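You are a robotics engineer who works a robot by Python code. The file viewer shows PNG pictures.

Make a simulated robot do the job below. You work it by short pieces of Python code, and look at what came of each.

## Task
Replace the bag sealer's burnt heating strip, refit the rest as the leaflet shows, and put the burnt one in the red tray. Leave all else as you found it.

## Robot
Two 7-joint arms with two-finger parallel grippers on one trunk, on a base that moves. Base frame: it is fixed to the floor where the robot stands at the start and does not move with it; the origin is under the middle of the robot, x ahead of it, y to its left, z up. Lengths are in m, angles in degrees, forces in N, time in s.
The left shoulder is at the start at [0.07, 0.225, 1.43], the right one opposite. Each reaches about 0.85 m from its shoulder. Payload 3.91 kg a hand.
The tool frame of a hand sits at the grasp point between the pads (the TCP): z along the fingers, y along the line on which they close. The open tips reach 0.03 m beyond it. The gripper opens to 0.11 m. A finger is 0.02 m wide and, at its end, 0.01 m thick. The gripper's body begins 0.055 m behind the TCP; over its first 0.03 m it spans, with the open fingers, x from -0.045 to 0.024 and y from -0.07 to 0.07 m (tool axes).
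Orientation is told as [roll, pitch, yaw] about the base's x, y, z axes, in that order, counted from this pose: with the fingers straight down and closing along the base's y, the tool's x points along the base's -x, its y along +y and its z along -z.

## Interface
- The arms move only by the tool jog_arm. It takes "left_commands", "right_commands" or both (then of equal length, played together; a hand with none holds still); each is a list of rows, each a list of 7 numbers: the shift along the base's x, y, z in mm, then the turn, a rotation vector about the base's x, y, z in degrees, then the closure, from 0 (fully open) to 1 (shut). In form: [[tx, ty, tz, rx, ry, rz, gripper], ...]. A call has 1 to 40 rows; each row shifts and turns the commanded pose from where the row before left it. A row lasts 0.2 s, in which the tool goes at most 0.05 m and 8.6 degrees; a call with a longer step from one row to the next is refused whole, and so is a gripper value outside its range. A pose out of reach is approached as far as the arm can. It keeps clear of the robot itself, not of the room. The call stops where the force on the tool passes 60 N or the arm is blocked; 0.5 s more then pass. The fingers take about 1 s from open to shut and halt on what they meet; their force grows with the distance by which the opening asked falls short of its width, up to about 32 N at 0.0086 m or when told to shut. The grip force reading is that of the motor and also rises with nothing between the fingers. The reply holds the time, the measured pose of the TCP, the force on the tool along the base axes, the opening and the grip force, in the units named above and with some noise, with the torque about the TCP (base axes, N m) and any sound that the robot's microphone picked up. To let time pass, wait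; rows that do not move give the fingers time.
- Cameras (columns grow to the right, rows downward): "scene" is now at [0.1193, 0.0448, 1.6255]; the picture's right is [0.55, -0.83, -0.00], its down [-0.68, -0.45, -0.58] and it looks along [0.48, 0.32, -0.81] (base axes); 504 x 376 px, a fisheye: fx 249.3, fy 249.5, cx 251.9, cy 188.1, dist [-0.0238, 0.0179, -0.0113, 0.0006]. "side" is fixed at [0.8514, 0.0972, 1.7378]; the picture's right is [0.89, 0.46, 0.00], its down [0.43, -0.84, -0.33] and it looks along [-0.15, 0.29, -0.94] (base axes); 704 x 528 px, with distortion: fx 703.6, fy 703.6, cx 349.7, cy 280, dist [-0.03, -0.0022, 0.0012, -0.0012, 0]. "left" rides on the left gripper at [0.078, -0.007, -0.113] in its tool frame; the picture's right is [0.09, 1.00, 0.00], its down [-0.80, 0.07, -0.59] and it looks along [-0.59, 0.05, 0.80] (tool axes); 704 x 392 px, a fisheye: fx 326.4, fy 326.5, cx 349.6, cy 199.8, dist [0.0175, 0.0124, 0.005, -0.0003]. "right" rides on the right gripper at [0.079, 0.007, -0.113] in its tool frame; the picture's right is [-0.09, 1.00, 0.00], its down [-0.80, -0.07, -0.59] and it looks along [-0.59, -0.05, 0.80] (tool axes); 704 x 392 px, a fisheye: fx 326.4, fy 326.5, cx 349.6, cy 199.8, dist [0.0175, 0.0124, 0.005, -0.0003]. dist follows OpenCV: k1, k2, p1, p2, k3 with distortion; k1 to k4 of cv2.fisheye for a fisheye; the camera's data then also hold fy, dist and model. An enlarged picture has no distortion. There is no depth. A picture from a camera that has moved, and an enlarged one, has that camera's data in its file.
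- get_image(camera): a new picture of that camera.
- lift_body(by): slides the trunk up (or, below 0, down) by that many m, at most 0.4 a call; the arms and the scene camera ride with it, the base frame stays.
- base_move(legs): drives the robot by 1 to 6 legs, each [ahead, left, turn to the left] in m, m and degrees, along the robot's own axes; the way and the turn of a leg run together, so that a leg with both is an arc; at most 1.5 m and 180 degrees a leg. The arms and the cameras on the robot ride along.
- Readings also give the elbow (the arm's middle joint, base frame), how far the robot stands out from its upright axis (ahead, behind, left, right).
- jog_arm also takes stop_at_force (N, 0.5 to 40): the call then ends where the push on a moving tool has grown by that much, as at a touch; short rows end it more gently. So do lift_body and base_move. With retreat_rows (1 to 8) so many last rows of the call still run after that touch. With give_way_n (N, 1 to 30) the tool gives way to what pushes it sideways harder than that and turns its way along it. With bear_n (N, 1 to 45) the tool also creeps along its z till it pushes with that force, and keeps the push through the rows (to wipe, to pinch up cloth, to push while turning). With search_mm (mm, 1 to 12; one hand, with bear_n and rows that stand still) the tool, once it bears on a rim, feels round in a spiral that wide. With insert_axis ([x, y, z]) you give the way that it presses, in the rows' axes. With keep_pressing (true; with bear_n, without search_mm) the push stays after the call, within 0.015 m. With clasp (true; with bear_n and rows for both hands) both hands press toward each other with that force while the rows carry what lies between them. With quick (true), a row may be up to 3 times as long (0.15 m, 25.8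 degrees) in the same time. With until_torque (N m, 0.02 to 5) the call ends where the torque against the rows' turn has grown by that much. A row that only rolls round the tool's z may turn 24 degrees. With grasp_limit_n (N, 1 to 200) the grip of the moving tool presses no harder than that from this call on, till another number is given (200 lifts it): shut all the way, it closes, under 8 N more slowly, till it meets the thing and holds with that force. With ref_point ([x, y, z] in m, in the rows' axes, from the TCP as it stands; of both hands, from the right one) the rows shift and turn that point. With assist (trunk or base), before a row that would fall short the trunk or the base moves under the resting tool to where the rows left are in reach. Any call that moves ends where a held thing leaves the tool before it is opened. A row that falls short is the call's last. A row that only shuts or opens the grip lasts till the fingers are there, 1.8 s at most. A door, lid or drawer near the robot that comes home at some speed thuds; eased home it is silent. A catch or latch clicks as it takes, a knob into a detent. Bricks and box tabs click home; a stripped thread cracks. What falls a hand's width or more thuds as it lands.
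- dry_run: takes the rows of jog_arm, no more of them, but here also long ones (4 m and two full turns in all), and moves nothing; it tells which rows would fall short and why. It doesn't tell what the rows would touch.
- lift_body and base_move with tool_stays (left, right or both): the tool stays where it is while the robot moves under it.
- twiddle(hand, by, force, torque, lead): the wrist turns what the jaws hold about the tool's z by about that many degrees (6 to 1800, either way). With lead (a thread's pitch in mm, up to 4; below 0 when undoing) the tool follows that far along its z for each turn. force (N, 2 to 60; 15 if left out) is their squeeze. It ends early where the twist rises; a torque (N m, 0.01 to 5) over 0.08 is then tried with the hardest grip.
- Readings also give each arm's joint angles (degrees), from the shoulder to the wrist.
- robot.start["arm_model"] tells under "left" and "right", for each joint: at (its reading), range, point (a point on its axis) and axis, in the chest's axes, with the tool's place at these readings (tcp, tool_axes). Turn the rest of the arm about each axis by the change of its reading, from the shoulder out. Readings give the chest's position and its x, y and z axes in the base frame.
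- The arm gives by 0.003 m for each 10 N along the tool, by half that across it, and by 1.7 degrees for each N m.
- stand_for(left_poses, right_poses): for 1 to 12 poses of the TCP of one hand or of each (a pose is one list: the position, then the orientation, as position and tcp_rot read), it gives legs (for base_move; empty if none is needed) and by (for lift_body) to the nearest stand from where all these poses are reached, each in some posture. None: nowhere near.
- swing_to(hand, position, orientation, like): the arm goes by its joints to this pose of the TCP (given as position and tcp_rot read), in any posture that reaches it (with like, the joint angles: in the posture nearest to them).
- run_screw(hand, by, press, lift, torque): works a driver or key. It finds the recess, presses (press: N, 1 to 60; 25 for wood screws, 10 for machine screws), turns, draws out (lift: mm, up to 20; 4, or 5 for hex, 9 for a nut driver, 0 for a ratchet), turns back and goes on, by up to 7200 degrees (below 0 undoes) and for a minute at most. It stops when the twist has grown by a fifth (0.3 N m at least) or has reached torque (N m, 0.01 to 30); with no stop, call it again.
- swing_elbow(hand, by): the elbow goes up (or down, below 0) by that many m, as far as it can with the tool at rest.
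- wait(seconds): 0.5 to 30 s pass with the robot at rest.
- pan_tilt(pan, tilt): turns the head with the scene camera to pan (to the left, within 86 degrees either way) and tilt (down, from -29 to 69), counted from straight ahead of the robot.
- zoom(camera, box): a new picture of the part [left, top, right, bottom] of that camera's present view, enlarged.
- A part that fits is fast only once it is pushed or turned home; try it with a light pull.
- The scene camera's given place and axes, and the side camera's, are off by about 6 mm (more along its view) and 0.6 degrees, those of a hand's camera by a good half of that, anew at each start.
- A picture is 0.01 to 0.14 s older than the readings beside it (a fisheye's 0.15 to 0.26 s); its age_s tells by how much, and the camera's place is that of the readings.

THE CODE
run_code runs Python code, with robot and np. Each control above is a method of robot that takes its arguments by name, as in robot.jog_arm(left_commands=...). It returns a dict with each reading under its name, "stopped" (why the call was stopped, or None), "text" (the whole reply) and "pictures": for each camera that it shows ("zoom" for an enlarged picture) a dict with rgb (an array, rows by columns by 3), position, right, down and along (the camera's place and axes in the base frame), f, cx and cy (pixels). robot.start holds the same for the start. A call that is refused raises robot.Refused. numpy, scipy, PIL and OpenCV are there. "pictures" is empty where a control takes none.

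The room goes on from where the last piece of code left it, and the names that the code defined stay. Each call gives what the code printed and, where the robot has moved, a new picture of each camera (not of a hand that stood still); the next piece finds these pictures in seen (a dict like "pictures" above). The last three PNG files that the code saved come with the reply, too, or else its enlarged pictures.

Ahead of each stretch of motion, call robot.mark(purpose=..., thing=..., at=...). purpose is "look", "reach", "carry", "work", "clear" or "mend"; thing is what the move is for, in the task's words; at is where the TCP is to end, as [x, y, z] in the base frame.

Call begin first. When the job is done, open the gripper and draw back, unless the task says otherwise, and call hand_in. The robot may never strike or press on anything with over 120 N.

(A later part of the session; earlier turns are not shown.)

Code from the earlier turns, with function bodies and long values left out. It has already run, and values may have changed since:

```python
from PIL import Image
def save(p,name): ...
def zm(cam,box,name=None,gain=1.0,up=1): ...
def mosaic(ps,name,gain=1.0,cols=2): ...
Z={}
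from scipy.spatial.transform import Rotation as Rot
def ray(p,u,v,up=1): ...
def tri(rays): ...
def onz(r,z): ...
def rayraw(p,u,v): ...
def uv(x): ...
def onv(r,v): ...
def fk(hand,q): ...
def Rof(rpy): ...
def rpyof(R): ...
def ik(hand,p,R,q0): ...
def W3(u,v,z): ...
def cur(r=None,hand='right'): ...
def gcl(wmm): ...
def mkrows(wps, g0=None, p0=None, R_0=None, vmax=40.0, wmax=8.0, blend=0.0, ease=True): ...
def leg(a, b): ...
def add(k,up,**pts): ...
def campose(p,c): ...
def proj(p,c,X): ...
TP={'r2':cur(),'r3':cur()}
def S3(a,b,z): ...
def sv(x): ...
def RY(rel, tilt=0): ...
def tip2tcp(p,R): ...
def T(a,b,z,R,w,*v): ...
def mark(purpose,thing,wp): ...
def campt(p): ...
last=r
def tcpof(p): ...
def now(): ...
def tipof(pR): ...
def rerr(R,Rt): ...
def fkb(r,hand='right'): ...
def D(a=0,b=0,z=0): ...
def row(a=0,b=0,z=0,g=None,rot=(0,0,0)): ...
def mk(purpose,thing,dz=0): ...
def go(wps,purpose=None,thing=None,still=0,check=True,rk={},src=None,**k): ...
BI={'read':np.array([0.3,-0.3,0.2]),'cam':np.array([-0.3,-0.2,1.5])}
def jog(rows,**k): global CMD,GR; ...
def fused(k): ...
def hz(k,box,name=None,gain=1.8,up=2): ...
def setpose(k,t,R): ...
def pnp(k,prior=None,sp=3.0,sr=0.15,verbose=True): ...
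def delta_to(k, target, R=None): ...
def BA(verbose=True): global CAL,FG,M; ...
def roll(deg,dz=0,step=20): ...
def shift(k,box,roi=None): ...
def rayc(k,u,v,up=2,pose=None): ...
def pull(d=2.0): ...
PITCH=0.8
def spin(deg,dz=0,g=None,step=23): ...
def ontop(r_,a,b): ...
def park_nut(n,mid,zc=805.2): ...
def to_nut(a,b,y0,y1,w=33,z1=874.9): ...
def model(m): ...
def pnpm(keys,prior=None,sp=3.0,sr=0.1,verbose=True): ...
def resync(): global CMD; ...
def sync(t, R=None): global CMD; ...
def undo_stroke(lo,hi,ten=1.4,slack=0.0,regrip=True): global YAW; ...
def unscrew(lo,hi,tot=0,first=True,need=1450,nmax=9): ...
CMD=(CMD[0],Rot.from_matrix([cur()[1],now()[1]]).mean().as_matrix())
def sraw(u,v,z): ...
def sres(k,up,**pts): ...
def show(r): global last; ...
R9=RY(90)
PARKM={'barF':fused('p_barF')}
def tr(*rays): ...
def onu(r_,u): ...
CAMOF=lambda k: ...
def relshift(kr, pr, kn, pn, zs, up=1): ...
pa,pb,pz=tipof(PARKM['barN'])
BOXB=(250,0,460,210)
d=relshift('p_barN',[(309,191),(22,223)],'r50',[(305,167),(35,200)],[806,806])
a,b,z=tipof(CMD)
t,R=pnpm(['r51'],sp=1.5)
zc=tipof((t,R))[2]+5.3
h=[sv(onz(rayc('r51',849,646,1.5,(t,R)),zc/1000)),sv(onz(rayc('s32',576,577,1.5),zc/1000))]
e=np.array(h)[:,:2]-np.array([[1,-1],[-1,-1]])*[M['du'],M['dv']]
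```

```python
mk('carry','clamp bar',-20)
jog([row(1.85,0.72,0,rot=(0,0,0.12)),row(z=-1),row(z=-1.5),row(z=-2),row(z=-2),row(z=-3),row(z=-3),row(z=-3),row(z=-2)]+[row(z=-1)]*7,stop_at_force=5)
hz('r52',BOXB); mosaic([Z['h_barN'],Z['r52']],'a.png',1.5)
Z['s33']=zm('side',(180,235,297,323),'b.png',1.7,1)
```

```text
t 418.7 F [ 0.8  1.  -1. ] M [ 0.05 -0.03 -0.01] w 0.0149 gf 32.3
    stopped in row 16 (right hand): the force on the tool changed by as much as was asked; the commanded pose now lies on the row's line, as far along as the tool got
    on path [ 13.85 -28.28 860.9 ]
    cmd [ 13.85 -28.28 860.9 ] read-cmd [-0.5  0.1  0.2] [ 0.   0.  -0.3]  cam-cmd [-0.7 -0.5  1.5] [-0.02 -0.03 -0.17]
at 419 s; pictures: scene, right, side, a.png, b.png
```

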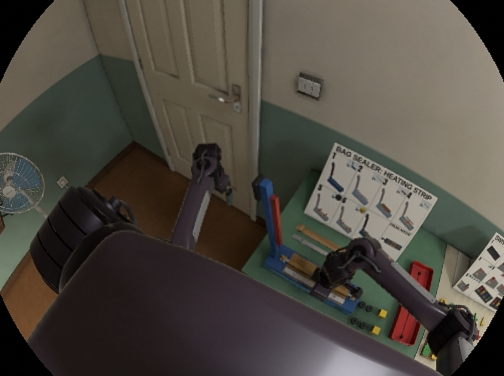

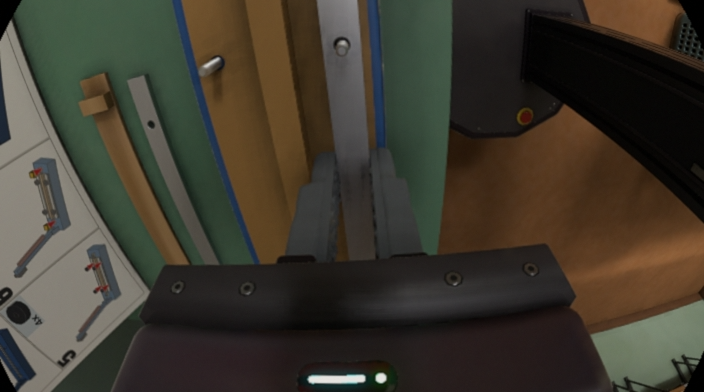

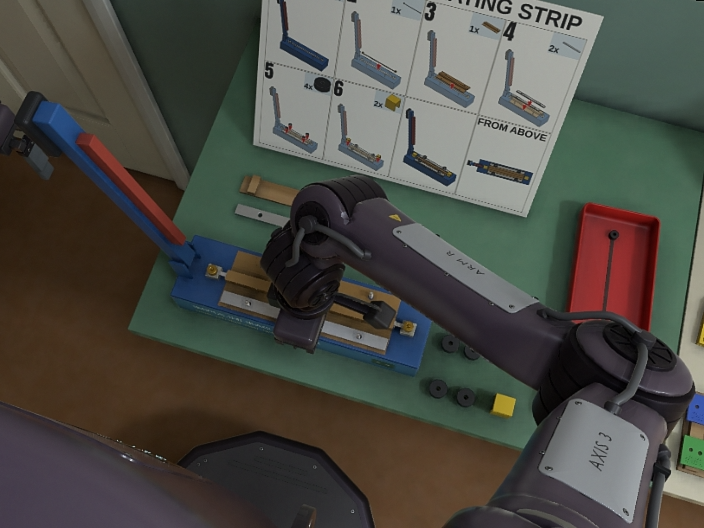

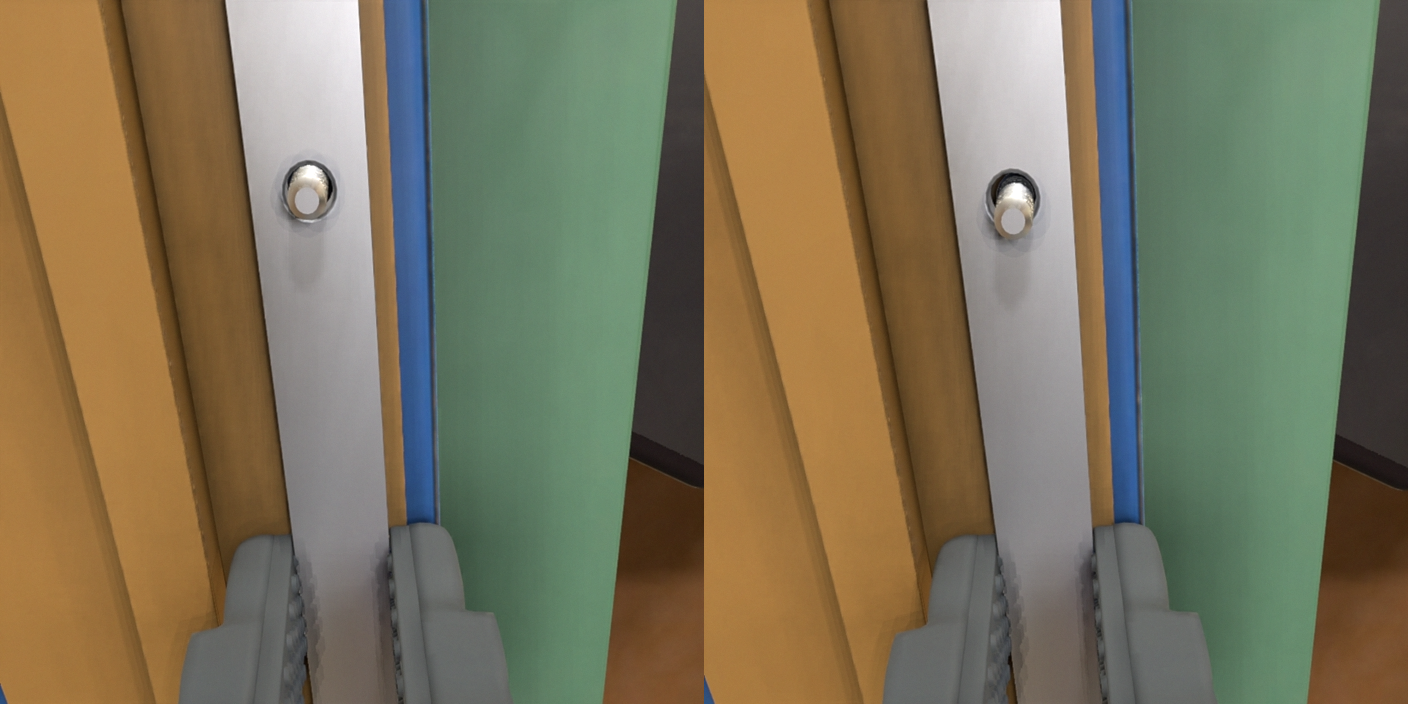

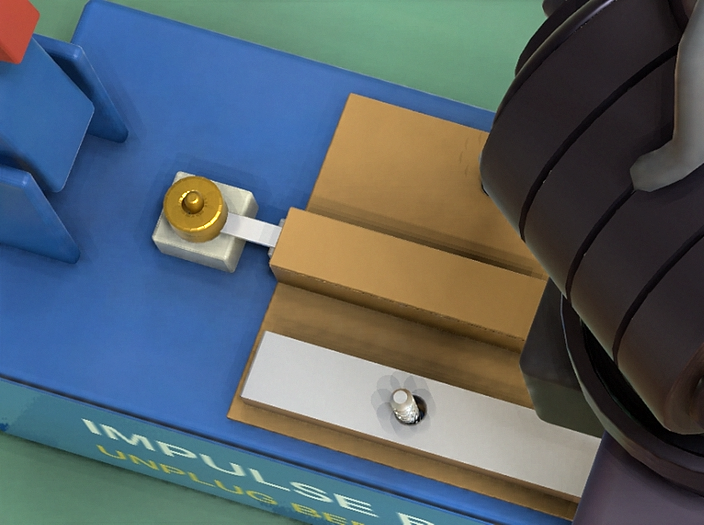

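```python
mk('carry','clamp bar')
jog([row(-0.9,-0.25,0.2),row()])
mk('clear','clamp bar',25)
jog([row(g=gcl(20.5))])
resync(); a,b,z=tipof(CMD); pa,pb,pz=tipof(PARKM['barF']); print(pa,pb,pz)
go([T(a,b-0.5,886,R9,20.5,15),T(5,0,897,R9,23,30),T(-22,95,888,R9,23,35),T(pa,pb,850,R9,23,30),T(pa,pb,810,R9,23,20)],'reach','clamp bar',still=2)
hz('r53',BOXB); mosaic([Z['p_barF'],Z['r53']],'a.png',1.5)
```

```text
t 419.1 F [ 0.3 -0.1 -1.1] M [ 0.03  0.01 -0.02] w 0.0149 gf 32.0
    cmd [ 12.95 -28.53 861.1 ] read-cmd [ 0.4  0.3 -0. ] [ 0.   0.  -0.3]  cam-cmd [ 0.3 -0.2  1.3] [-0.03 -0.03 -0.17]
t 420.3 F [ 0.2 -0.1  0.8] M [0.04 0.03 0.  ] w 0.021 gf 0.0
    cmd [ 12.95 -28.53 861.1 ] read-cmd [ 0.1  0.5 -0.1] [-0.1  0.  -0.3]  cam-cmd [0.  0.  1.2] [-0.04 -0.06 -0.18]
    resync [ 13.01 -28.22 861.05]
-30.226272244276014 118.7205651177282 802.5888360550969
t 423.2 F [-0.  -0.  -0.4] M [0.01 0.01 0.01] w 0.0227 gf 0.0
    cmd [-30.23 118.72 810.  ] read-cmd [-0.5  0.7 -1.3] [-0.    0.3   0.02]  cam-cmd [ 0.4  1.3 -0.6] [0.11 0.35 0.19]
at 423 s; pictures: scene, right, side, a.png
```

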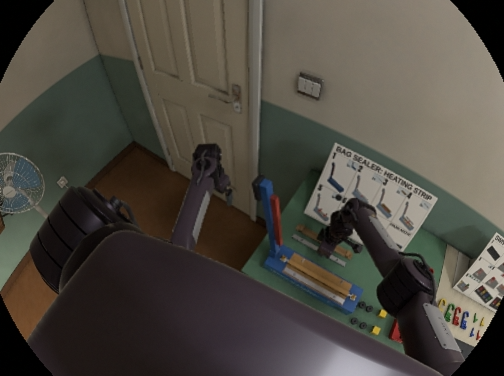

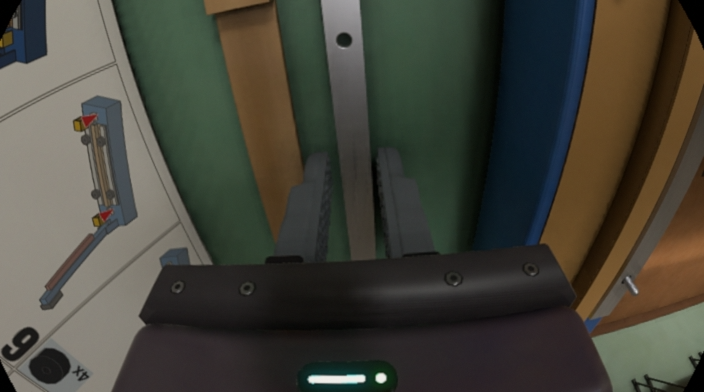

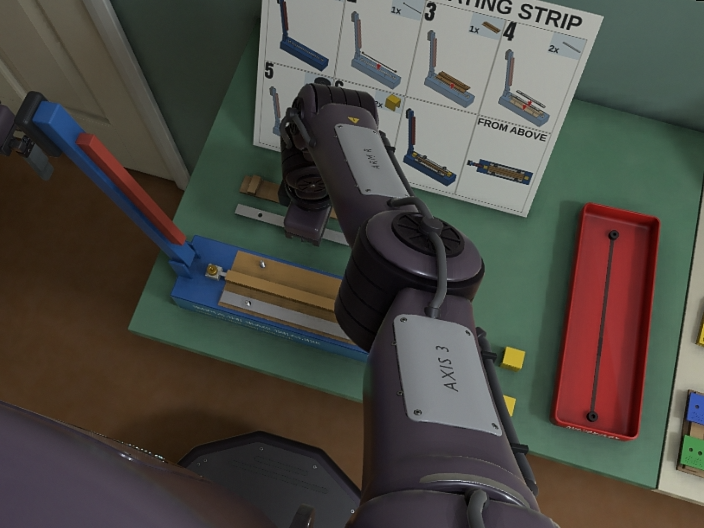

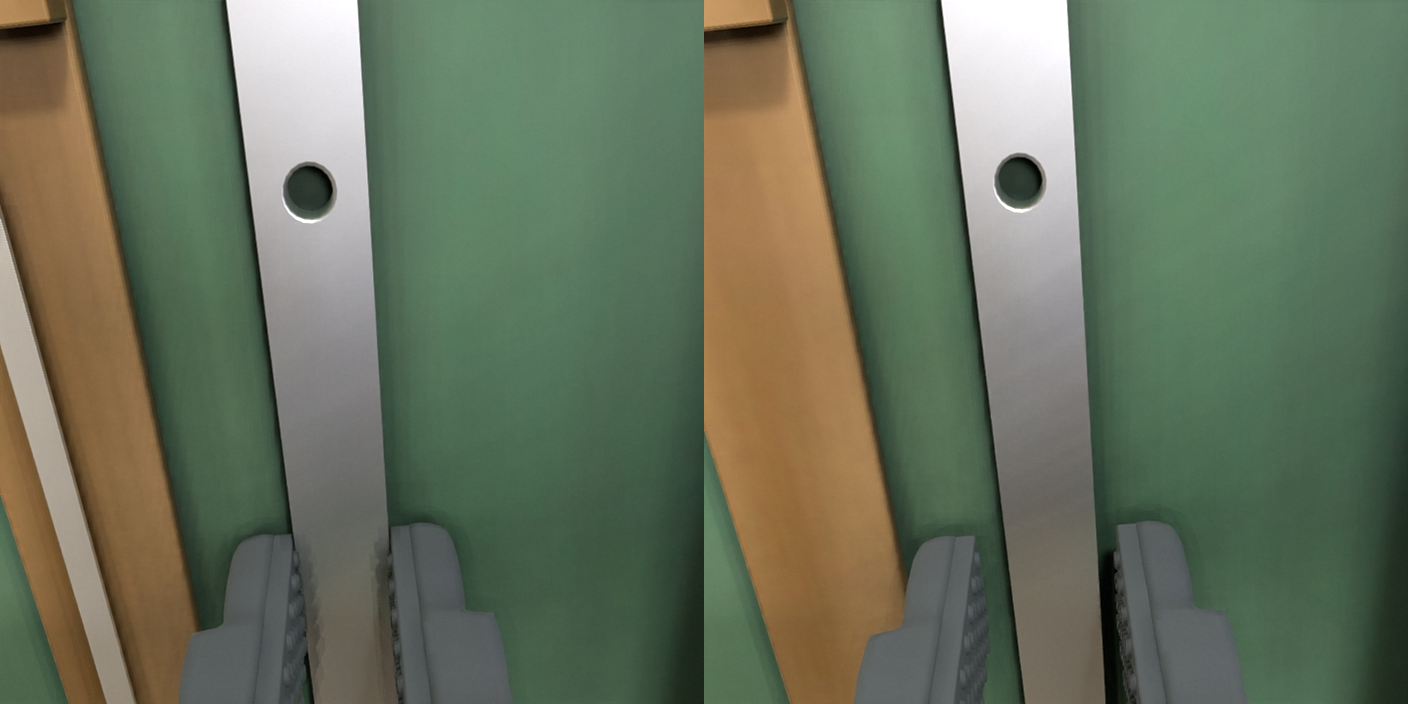

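```python
d=relshift('p_barF',[(309,192),(58,22)],'r53',[(316,183),(72,21)],[806,814]); d[2]=float(np.clip(d[2],-8,-5.5))
mk('reach','clamp bar',d[2])
jog([row(d[0],d[1],d[2]*.55),row(0,0,d[2]*.3),row(0,0,d[2]*.15)],stop_at_force=4)
jog([row(g=1.0),row(g=1.0)],grasp_limit_n=30)
assert 0.013<last['right_grip_width']<0.017
resync(); a,b,z=tipof(CMD)
go([T(a,b,830,R9,0,12),T(a+2,b-2,880,R9,0,25),T(-12,85,897,R9,0,25),T(9,36,896,R9,0,35),T(12,29,890,R9,0,15),T(12,29,883.5,R9,0,8)],'carry','clamp bar',still=3)
hz('r54',(325,0,495,70),'a.png',up=1.5,gain=1.4)
Z['s34']=zm('side',(180,235,297,323),'b.png',1.7,1.5)
```

```text
shift [ 0.1  -0.71 -4.9 ] rot [-0.12 -0.09 -0.01]
t 424.3 F [0.1 1.  0.6] M [ 0.05  0.02 -0.01] w 0.0227 gf 0.0
    cmd [-30.13 118.01 804.5 ] read-cmd [ 0.4  1.3 -1.1] [-0.    0.3   0.02]  cam-cmd [-1.   0.4  1. ] [0.02 0.33 0.02]
t 425.5 F [0.  0.  0.2] M [ 0.01 -0.    0.01] w 0.0148 gf 32.1
    cmd [-30.13 118.01 804.5 ] read-cmd [ 0.1  1.1 -1. ] [-0.1   0.2   0.02]  cam-cmd [-0.5  0.3  0.5] [-0.09  0.25 -0.01]
    resync [-30.23 118.76 803.67]
t 428.1 F [ 0.   0.5 -0.3] M [-0.01 -0.05  0.03] w 0.0148 gf 31.6
    cmd [ 12.   29.  883.5] read-cmd [ 1.  -0.3  2. ] [-0.1   0.2  -0.08]  cam-cmd [ 0.2 -1.7  2.3] [-0.18  0.29  0.07]
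at 428 s; pictures: scene, right, side, a.png, b.png
```

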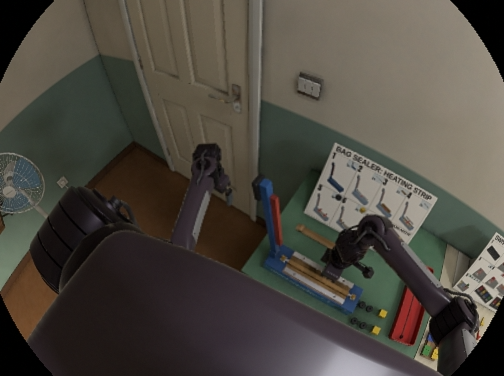

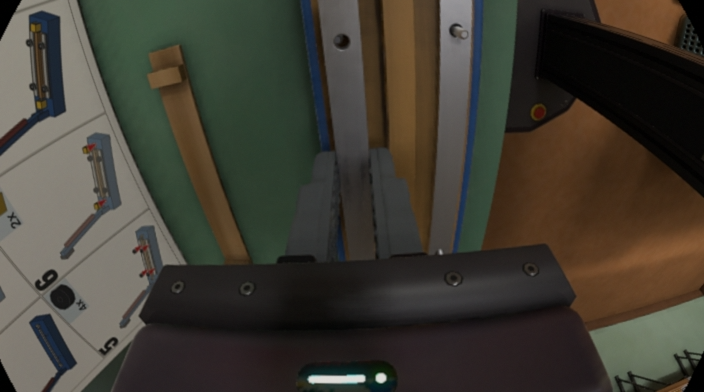

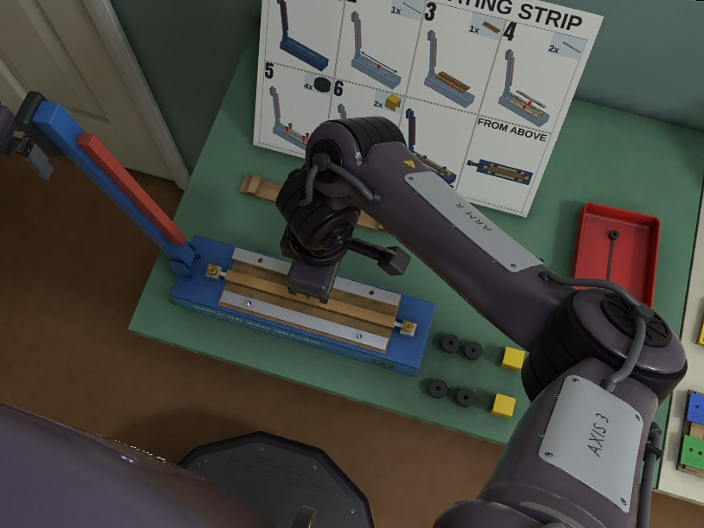

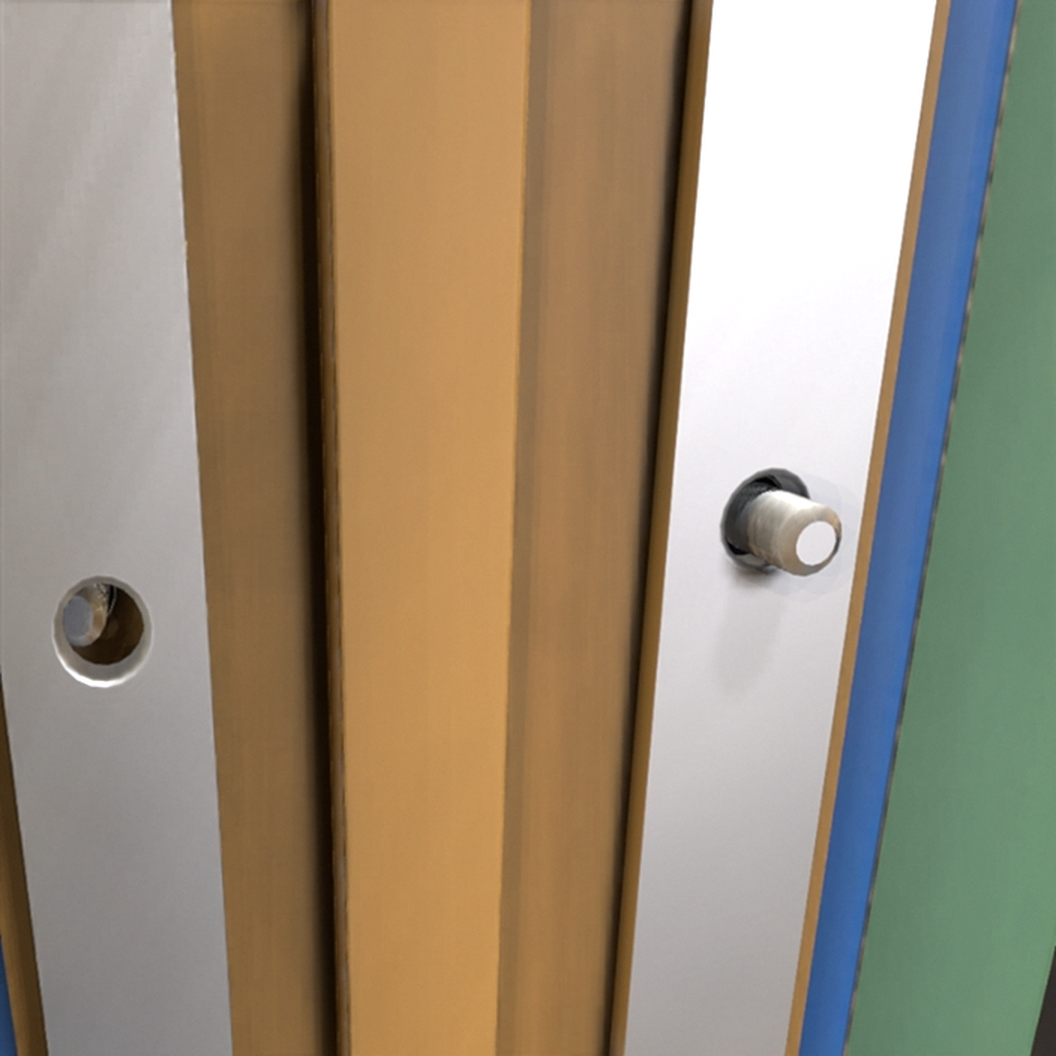

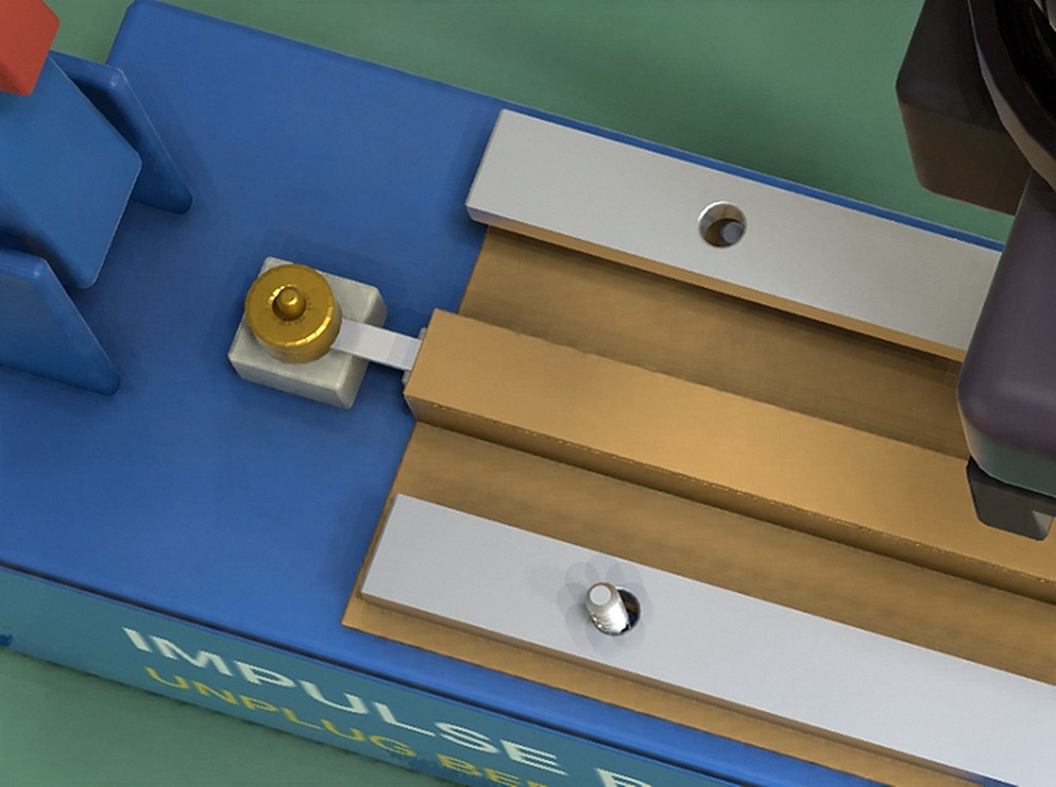

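```python
add('r54',1.5,studFR=(79,621),studNR=(816,543))
t,R=pnpm(['r54'],sp=1.5)
zc=tipof((t,R))[2]+4.0
h=[sv(onz(rayc('r54',103,631,1.5,(t,R)),zc/1000)),sv(onz(rayc('s34',723,224,1.5),zc/1000))]
e=np.array(h)[:,:2]-np.array([[1,1],[-1,1]])*[M['du'],M['dv']]; print(zc,e.round(2))
m=e.mean(0); yw=-np.degrees((e[0,1]-e[1,1])/150)
assert np.abs(m).max()<3.5 and abs(yw)<0.6
mk('carry','clamp bar',-20)
jog([row(-m[0],-m[1],0,rot=(0,0,yw)),row(z=-1),row(z=-1.5),row(z=-2),row(z=-2),row(z=-3),row(z=-3),row(z=-3),row(z=-2)]+[row(z=-1)]*8,stop_at_force=5)
hz('r55',BOXB); mosaic([Z['h_barF'],Z['r55']],'a.png',1.5)
Z['s35']=zm('side',(180,235,297,323),'b.png',1.7,1)
```

```text
['r54'] pnp tip [ 12.67  26.98 885.32] vs prior [ 0.11 -1.01  0.08] [-0.01 -0.   -0.05] rms 0.13
889.3176995998373 [[ 0.6  -2.25]
 [ 0.77 -2.36]]
t 431.4 F [ 0.5 -0.4  0.6] M [ 0.01 -0.02  0.06] w 0.0148 gf 32.1
    stopped in row 14 (right hand): the force on the tool changed by as much as was asked; the commanded pose now lies on the row's line, as far along as the tool got
    on path [ 11.31  31.31 864.25]
    cmd [ 11.31  31.31 864.25] read-cmd [ 0.5 -1.   0.3] [-0.1   0.2   0.07]  cam-cmd [-0.1 -1.8  1.4] [-0.04  0.27  0.09]
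at 431 s; pictures: scene, right, side, a.png, b.png
```

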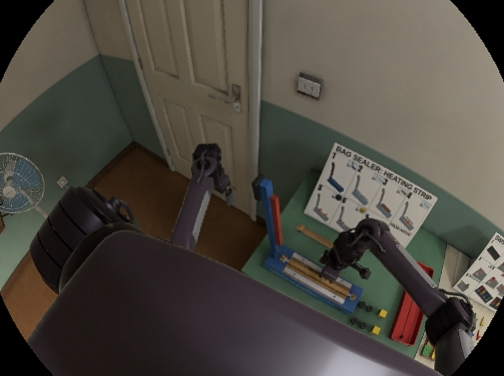

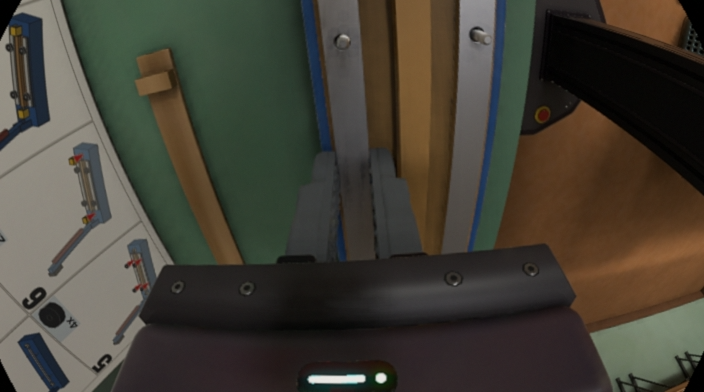

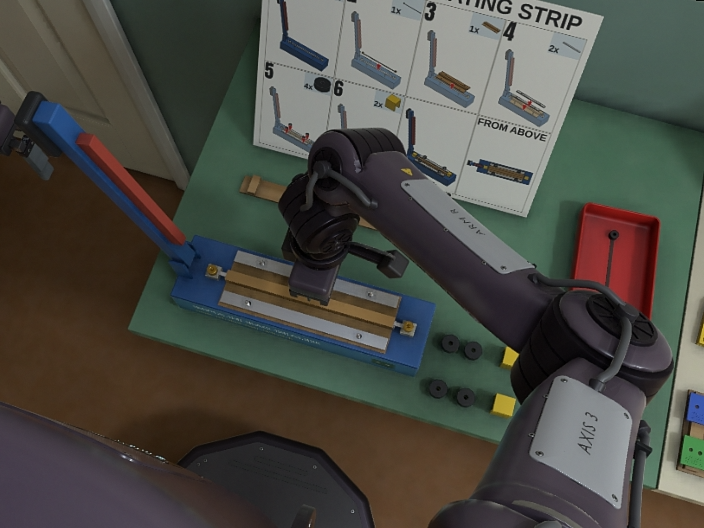

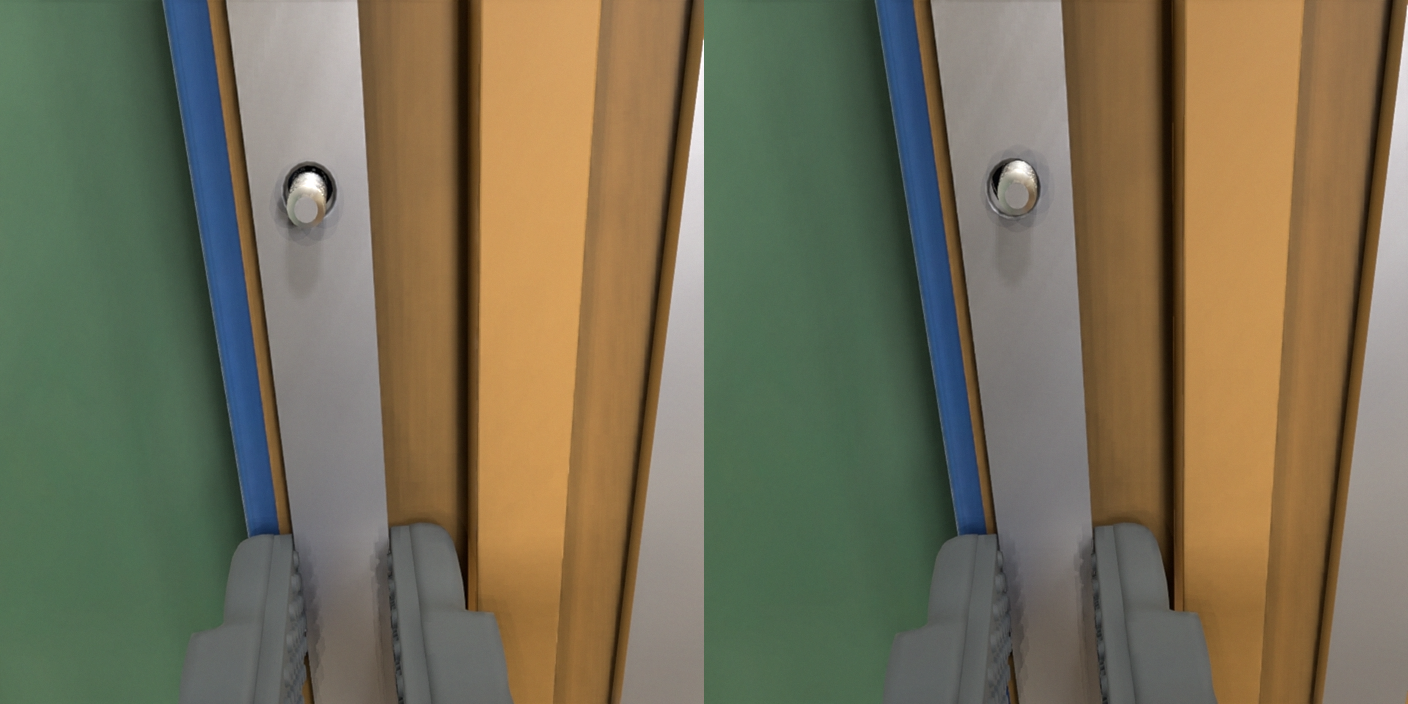

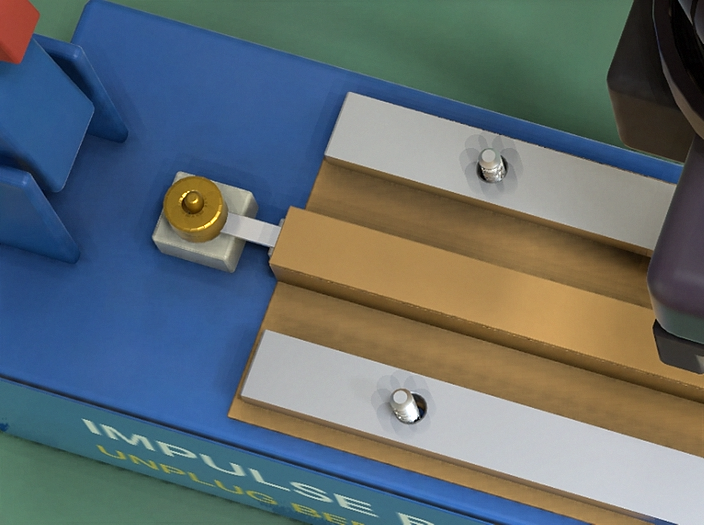

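```python
NP={n:sv(onz(rayc('s20',a,b,1.3),0.814)) for n,(a,b) in dict(FL=(199,394),FR=(257,412),NL=(168,509),NR=(238,531)).items()}; print(NP)
BOXN=(300,120,410,230)
def to_park(n,y0,w0,zt=893):
    s=tipof(CMD); a,b,_=NP[n]; ys=lambda f:RY(y0+(270-y0)*f)
    mid=lambda f:(s[0]+(a-s[0])*f,s[1]+(b-s[1])*f)
    wps=[T(s[0],s[1],zt-3,ys(0),w0,15),T(*mid(.1),zt+10,ys(.08),w0+2,25),T(*mid(.5),zt+14,ys(.5),33),T(*mid(.95),zt+2,ys(.97),33),T(a,b,850,ys(1),33,35),T(a,b,820,ys(1),33,25),T(a,b,807,ys(1),33,10)]
    go(wps,'reach','thumb nut',still=2)
    hz('n_'+n,BOXN,'a.png',up=1,gain=2.0)
mk('clear','clamp bar',25)
jog([row(g=gcl(20.5))]); resync()
to_park('FL',90,20.5)
```

```text
{'FL': array([193.9524,  10.9127, 814.    ]), 'FR': array([225.7459,  10.3326, 814.    ]), 'NL': array([193.6134, -53.2334, 814.    ]), 'NR': array([231.2101, -53.804 , 814.    ])}
t 432.2 F [ 0.2  0.2 -0.3] M [0.02 0.03 0.01] w 0.0212 gf 0.1
    cmd [ 11.31  31.31 864.25] read-cmd [ 0.2 -1.  -0.8] [-0.1   0.2   0.07]  cam-cmd [ 0.6 -1.6  1. ] [-0.07  0.22  0.08]
    resync [ 11.83  30.08 863.74]
t 439.1 F [-0.1  0.1  0. ] M [ 0.02 -0.03 -0.05] w 0.0333 gf 0.0
    cmd [193.95  10.91 807.  ] read-cmd [-1.2 -1.3  1. ] [-0.   -0.1  -0.18]  cam-cmd [-0.5 -1.2  3. ] [-0.1  -0.1  -0.21]
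at 439 s; pictures: scene, right, side, a.png
```

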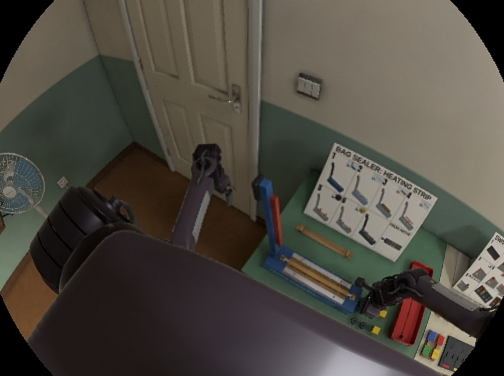

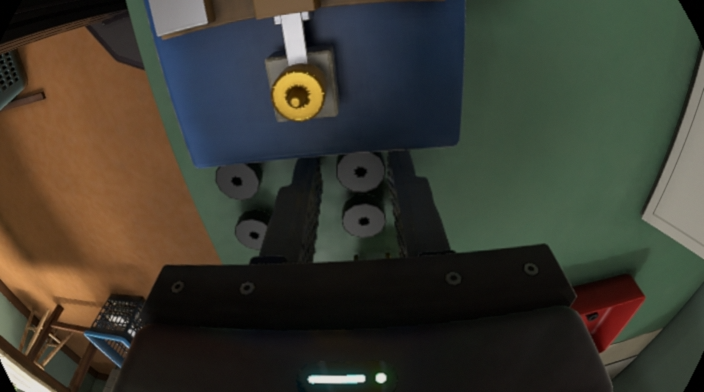

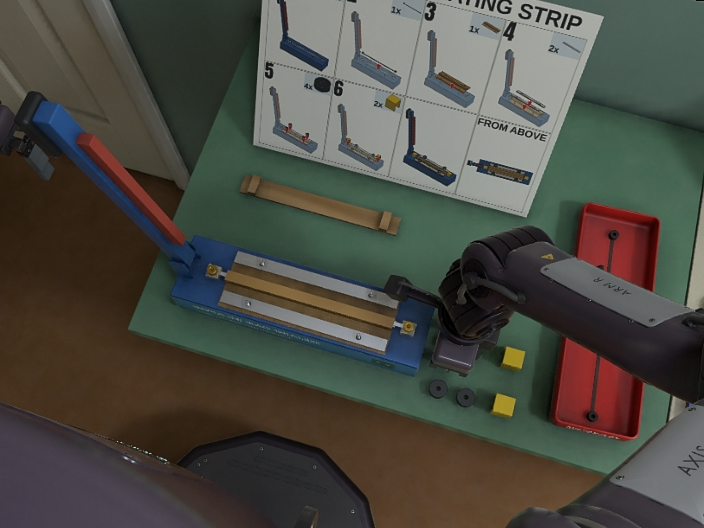

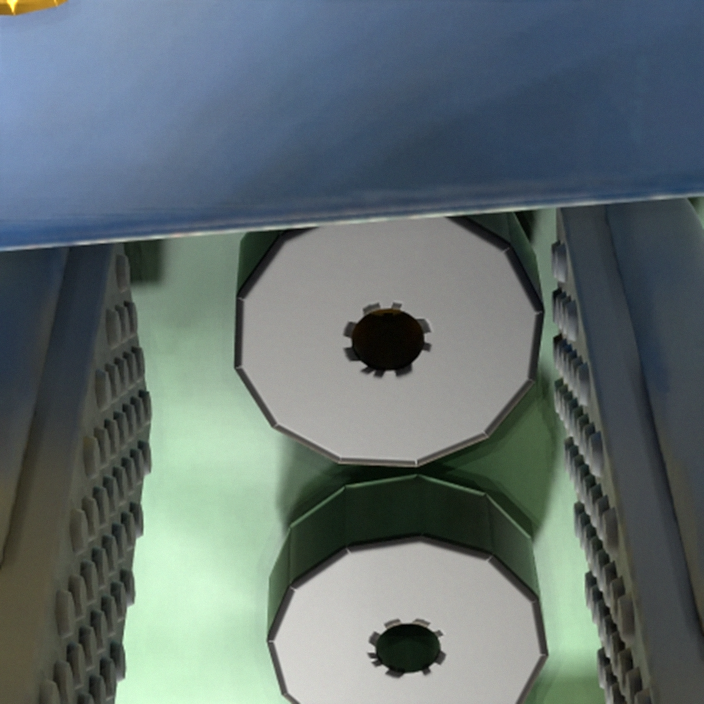

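```python
def pick_nut(n,px):
    k='n_'+n; tp=tipof(TP[k]); c=sv(onz(rayc(k,*px,1),0.814)); d=np.r_[(c-tp)[:2],806.6-tp[2]]; print('nut',c.round(2),'tip',tp.round(2),'d',d.round(2))
    assert np.abs(d).max()<5
    mk('reach','thumb nut',d[2])
    jog([row(*d),row(),row(g=1.0)],grasp_limit_n=22)
    assert 0.021<last['right_grip_width']<0.0255
    resync()
def carry_nut(a,b,y1):
    s=tipof(CMD); ys=lambda f:RY(270+(y1-270)*f); mid=lambda f:(s[0]+(a-s[0])*f,s[1]+(b-s[1])*f)
    go([T(s[0],s[1],835,ys(0),0,15),T(s[0]-2,s[1],888,ys(0),0,30),T(*mid(.15),905,ys(.1),0,30),T(*mid(.9),903,ys(.95),0,42),T(a,b,896,ys(1),0,20),T(a,b,888,ys(1),0,8)],'carry','thumb nut',still=3)
pick_nut('FL',(388,340))
carry_nut(-M['du'],M['dv'],240); YAW=240.
hz('r56',(215,70,415,270),'a.png',up=1.5,gain=1.9);
```

```text
nut [193.76  12.98 814.  ] tip [193.11   9.67 808.62] d [ 0.65  3.31 -2.02]
t 441.2 F [ 0.2 -0.4  0.6] M [ 0.04  0.03 -0.01] w 0.0224 gf 18.5
    cmd [194.6   14.22 804.98] read-cmd [ 0.2 -2.6  1.7] [-0.3  -0.1  -0.18]  cam-cmd [ 0.1 -1.8  3. ] [-0.39 -0.02 -0.12]
    resync [194.7   12.22 806.74]
t 445.7 F [-0.2  0.1 -0.1] M [0.   0.02 0.01] w 0.0224 gf 18.6
    cmd [-75.14  29.03 888.  ] read-cmd [-0.8  1.1 -0.1] [-0.1  -0.17 -0.48]  cam-cmd [1.1 1.1 1. ] [-0.09 -0.19 -0.41]
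at 446 s; pictures: scene, right, side, a.png
```

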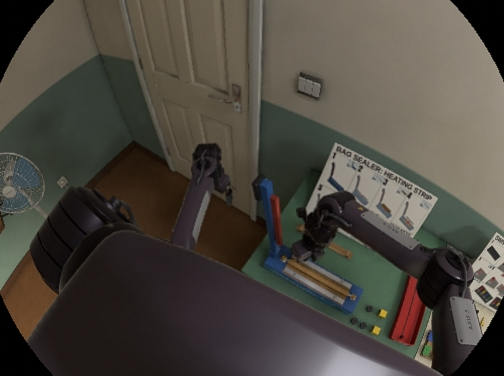

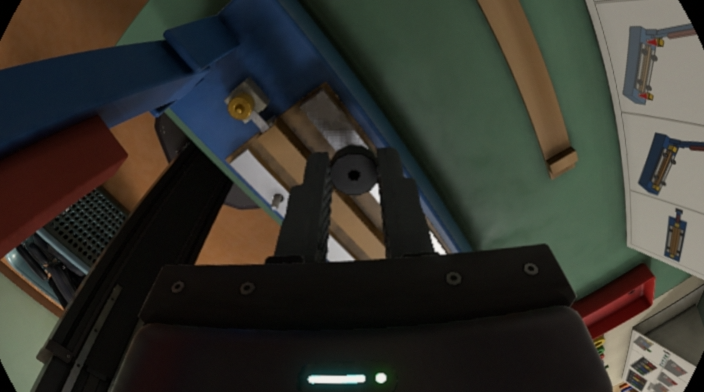

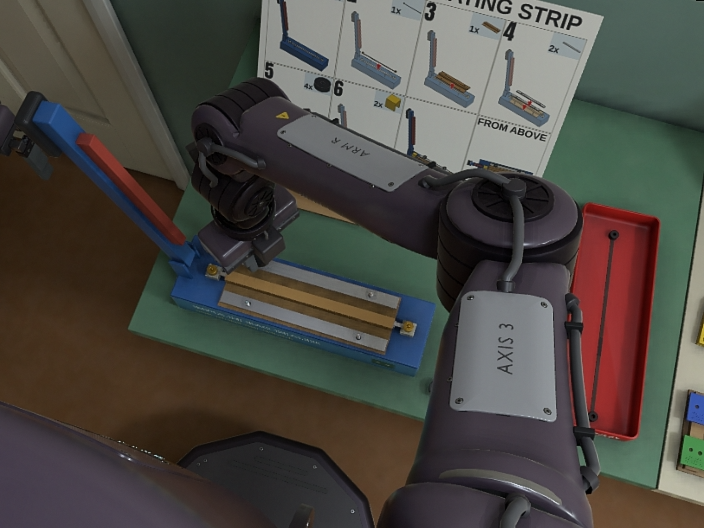

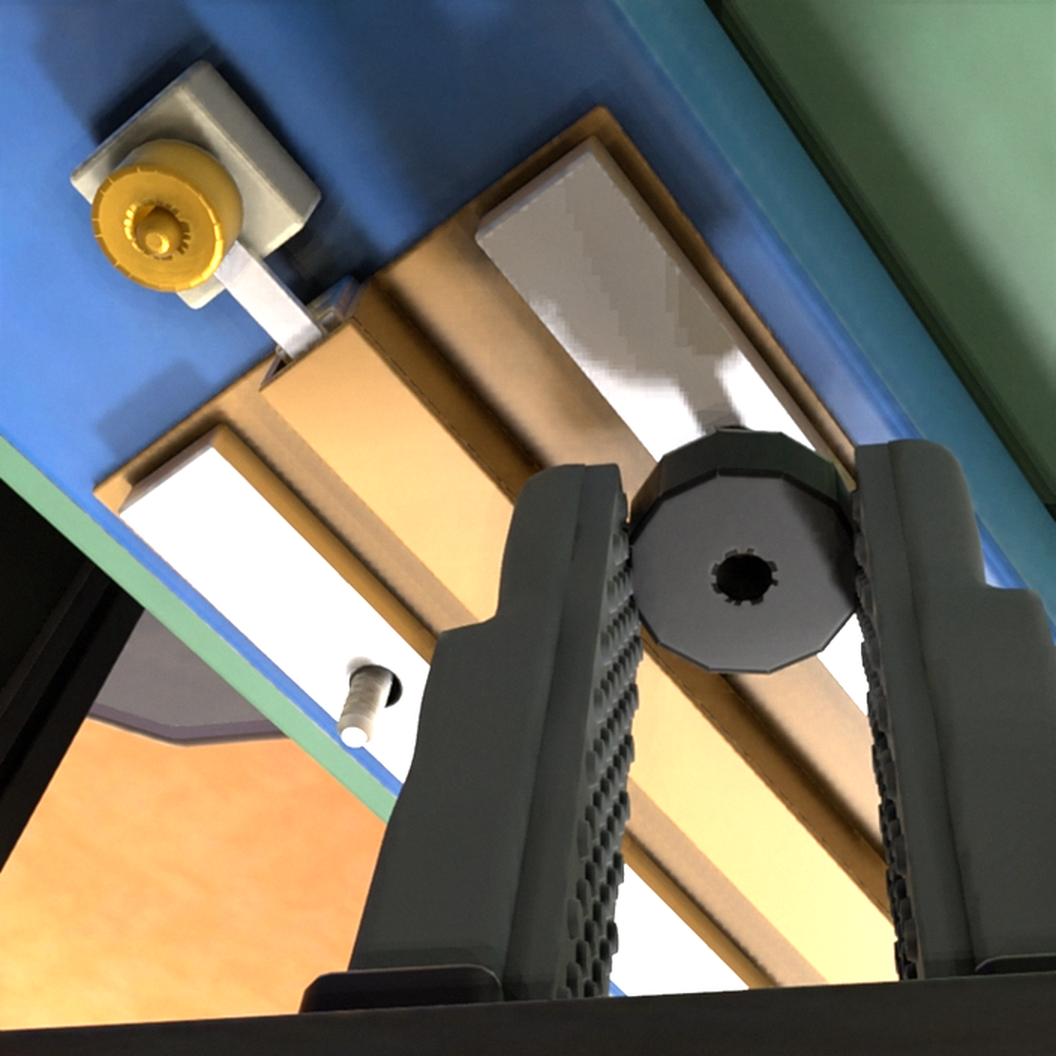

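```python
def nut_off(k,px,a,b,up=1.5,h=7.4):
    t,R=pnpm([k],sp=1.5); tp=tipof((t,R)); c=sv(onz(rayc(k,*px,up,(t,R)),(tp[2]+h)/1000))
    print('nut',c.round(2),'in hand',(c-tp)[:2].round(2),'off',(c[:2]-[a,b]).round(2),'tip',tp.round(2)); sync(t,R); return np.array([a,b])-c[:2],tp
add('r56',1.5,postL=(157,241),studNL=(353,737),covFL=(601,107),covNL=(93,492),ridL_F=(353,319),ridL_N=(260,390))
d,tp=nut_off('r56',(744,577),-M['du'],M['dv'])
assert np.abs(d).max()<3
mk('carry','thumb nut',-11)
jog([row(d[0],d[1],-0.5),row(z=-1.5),row(z=-1.5),row(z=-1.5),row(z=-1.5)]+[row(z=-1)]*9,stop_at_force=4)
hz('r57',BOXN,'a.png',up=1,gain=2.0);
```

```text
['r56'] pnp tip [-75.66  30.99 888.33] vs prior [-0.65  0.85  0.28] [ 0.06 -0.01 -0.03] rms 0.24
nut [-74.87  30.43 895.73] in hand [ 0.79 -0.56] off [0.28 1.4 ] tip [-75.66  30.99 888.33]
t 448.2 F [-0.5  2.5  0.7] M [ 0.07  0.07 -0.02] w 0.0224 gf 19.1
    stopped in row 10 (right hand): the force on the tool changed by as much as was asked; the commanded pose now lies on the row's line, as far along as the tool got
    on path [-75.93  29.59 876.58]
    cmd [-75.93  29.59 876.58] read-cmd [ 1.2 -0.4 -0.3] [-0.01  0.1   0.  ]  cam-cmd [ 0.3 -1.   2. ] [-0.03  0.16  0.07]
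at 448 s; pictures: scene, right, side, a.png
```

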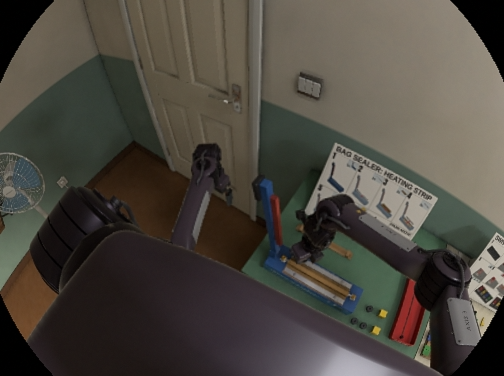

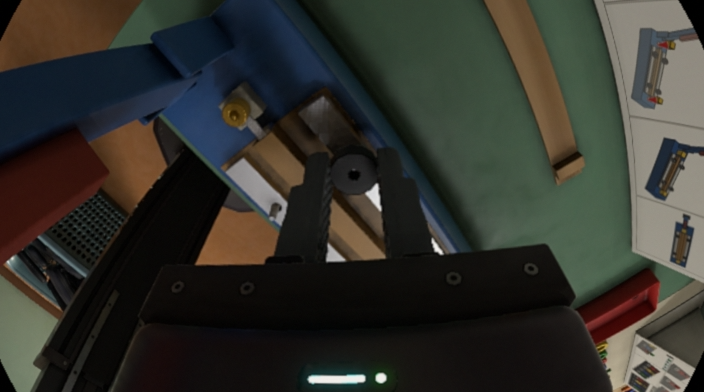

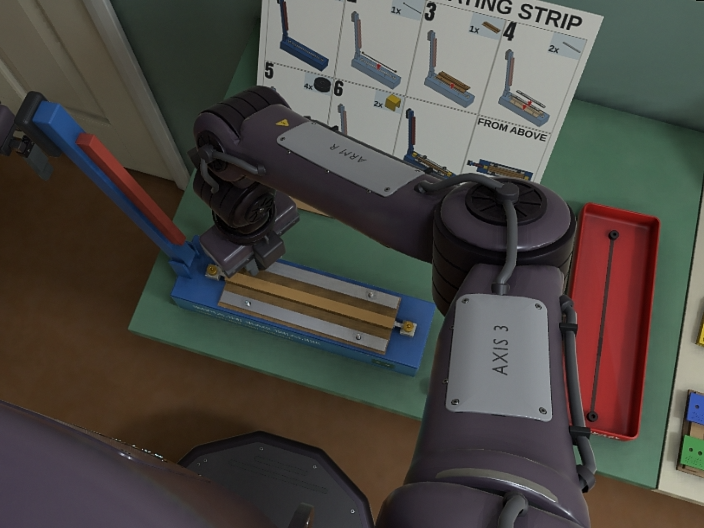

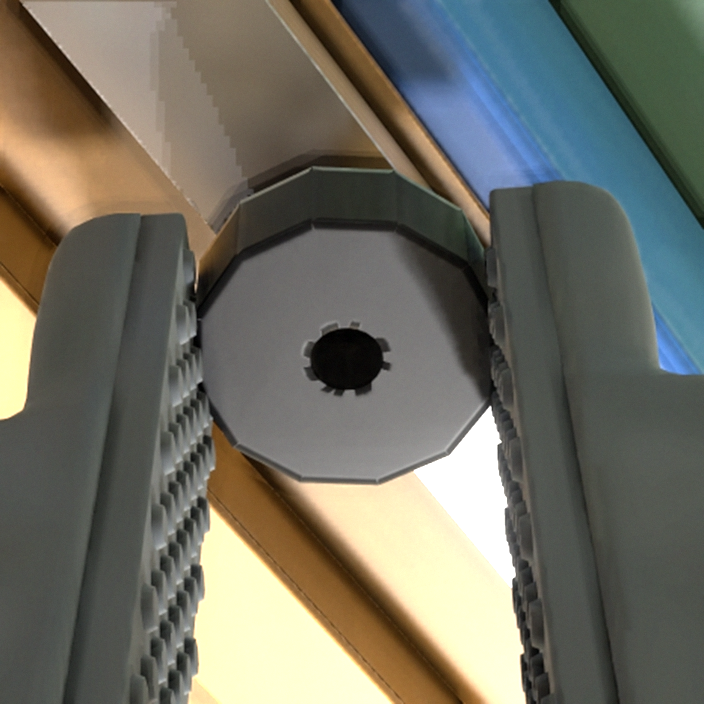

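```python
print(PITCH,BI)
hz('f0',BOXN,'a.png',up=1,gain=2.0)
zm('side',(180,235,297,323),'b.png',1.3,1)
Image.fromarray(np.clip(Z['s1']['rgb']*1.3,0,255).astype('uint8')).save('c.png')
```

```text
0.8 {'read': array([ 0.3, -0.3,  0.2]), 'cam': array([-0.3, -0.2,  1.5])}
at 448 s; pictures: a.png, b.png, c.png
```

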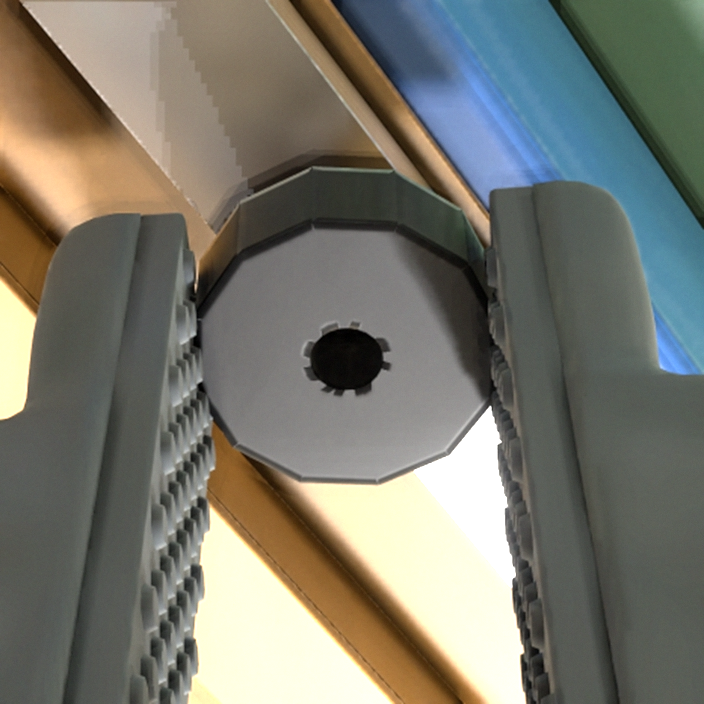

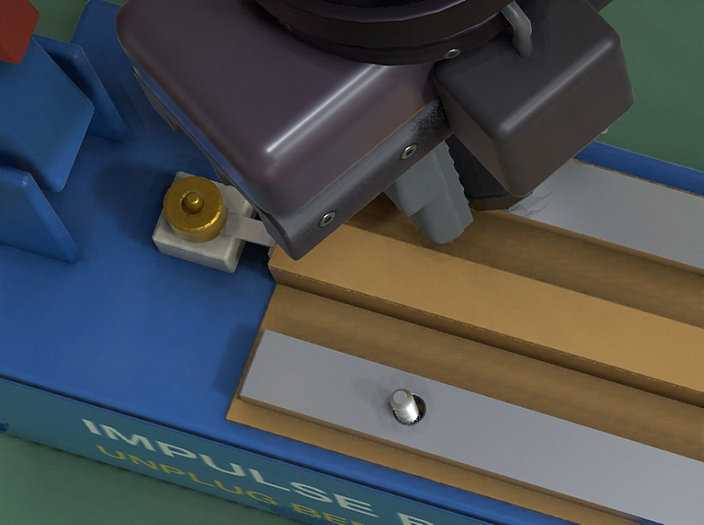

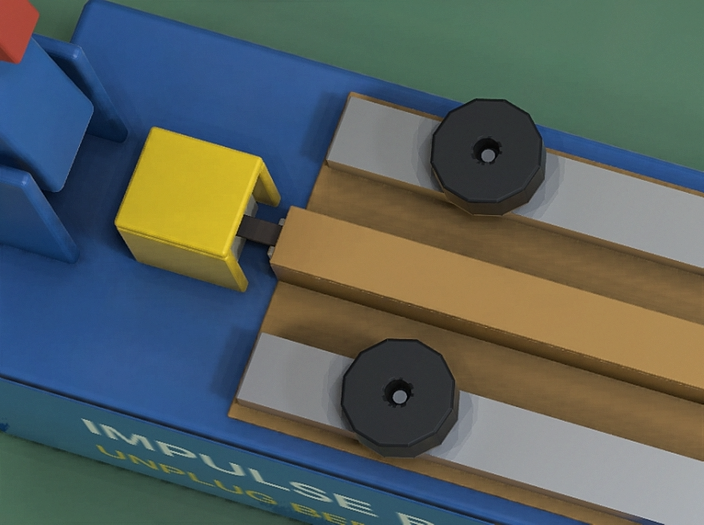

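```python
def spin_about(deg,c,dz=0,g=None,step=21):
    # roll rows about the upright through c (sealer u,v), from CMD
    rows=spin(deg,dz,g,step); e=(CMD[0]-S3(c[0],c[1],0))*1000; e[2]=0
    for r in rows:
        e2=Rot.from_euler('z',r[5],degrees=True).apply(e); r[0]=float(e2[0]-e[0]); r[1]=float(e2[1]-e[1]); e=e2
    return rows
tp=tipof(CMD); print(tp)
c=(-75.35,29.35)
robot.mark(purpose='work',thing='thumb nut',at=[round(float(x),4) for x in S3(-75.14,29.03,904.6)])
rows=[row(z=-1.2),row()]+spin_about(-210,c)+[row()]*3
print(robot.dry_run(right_commands=rows)['text'][:200])
r=jog(rows,until_torque=0.2); YAW=30
hz('f1',BOXN,'a.png',up=1,gain=2.0)
```

```text
[-75.9348  29.5884 876.5756]
every row is in reach
t 451.5 F [-0.6  2.8 -0.9] M [ 0.06 -0.    0.  ] w 0.0224 gf 19.3
    cmd [-74.96  28.85 875.38] read-cmd [-0.2 -0.3  1.8] [-0.03 -0.31 -0.2 ]  cam-cmd [1.4 0.6 2.1] [ 0.01 -0.28 -0.26]
at 452 s; pictures: scene, right, side, a.png
```

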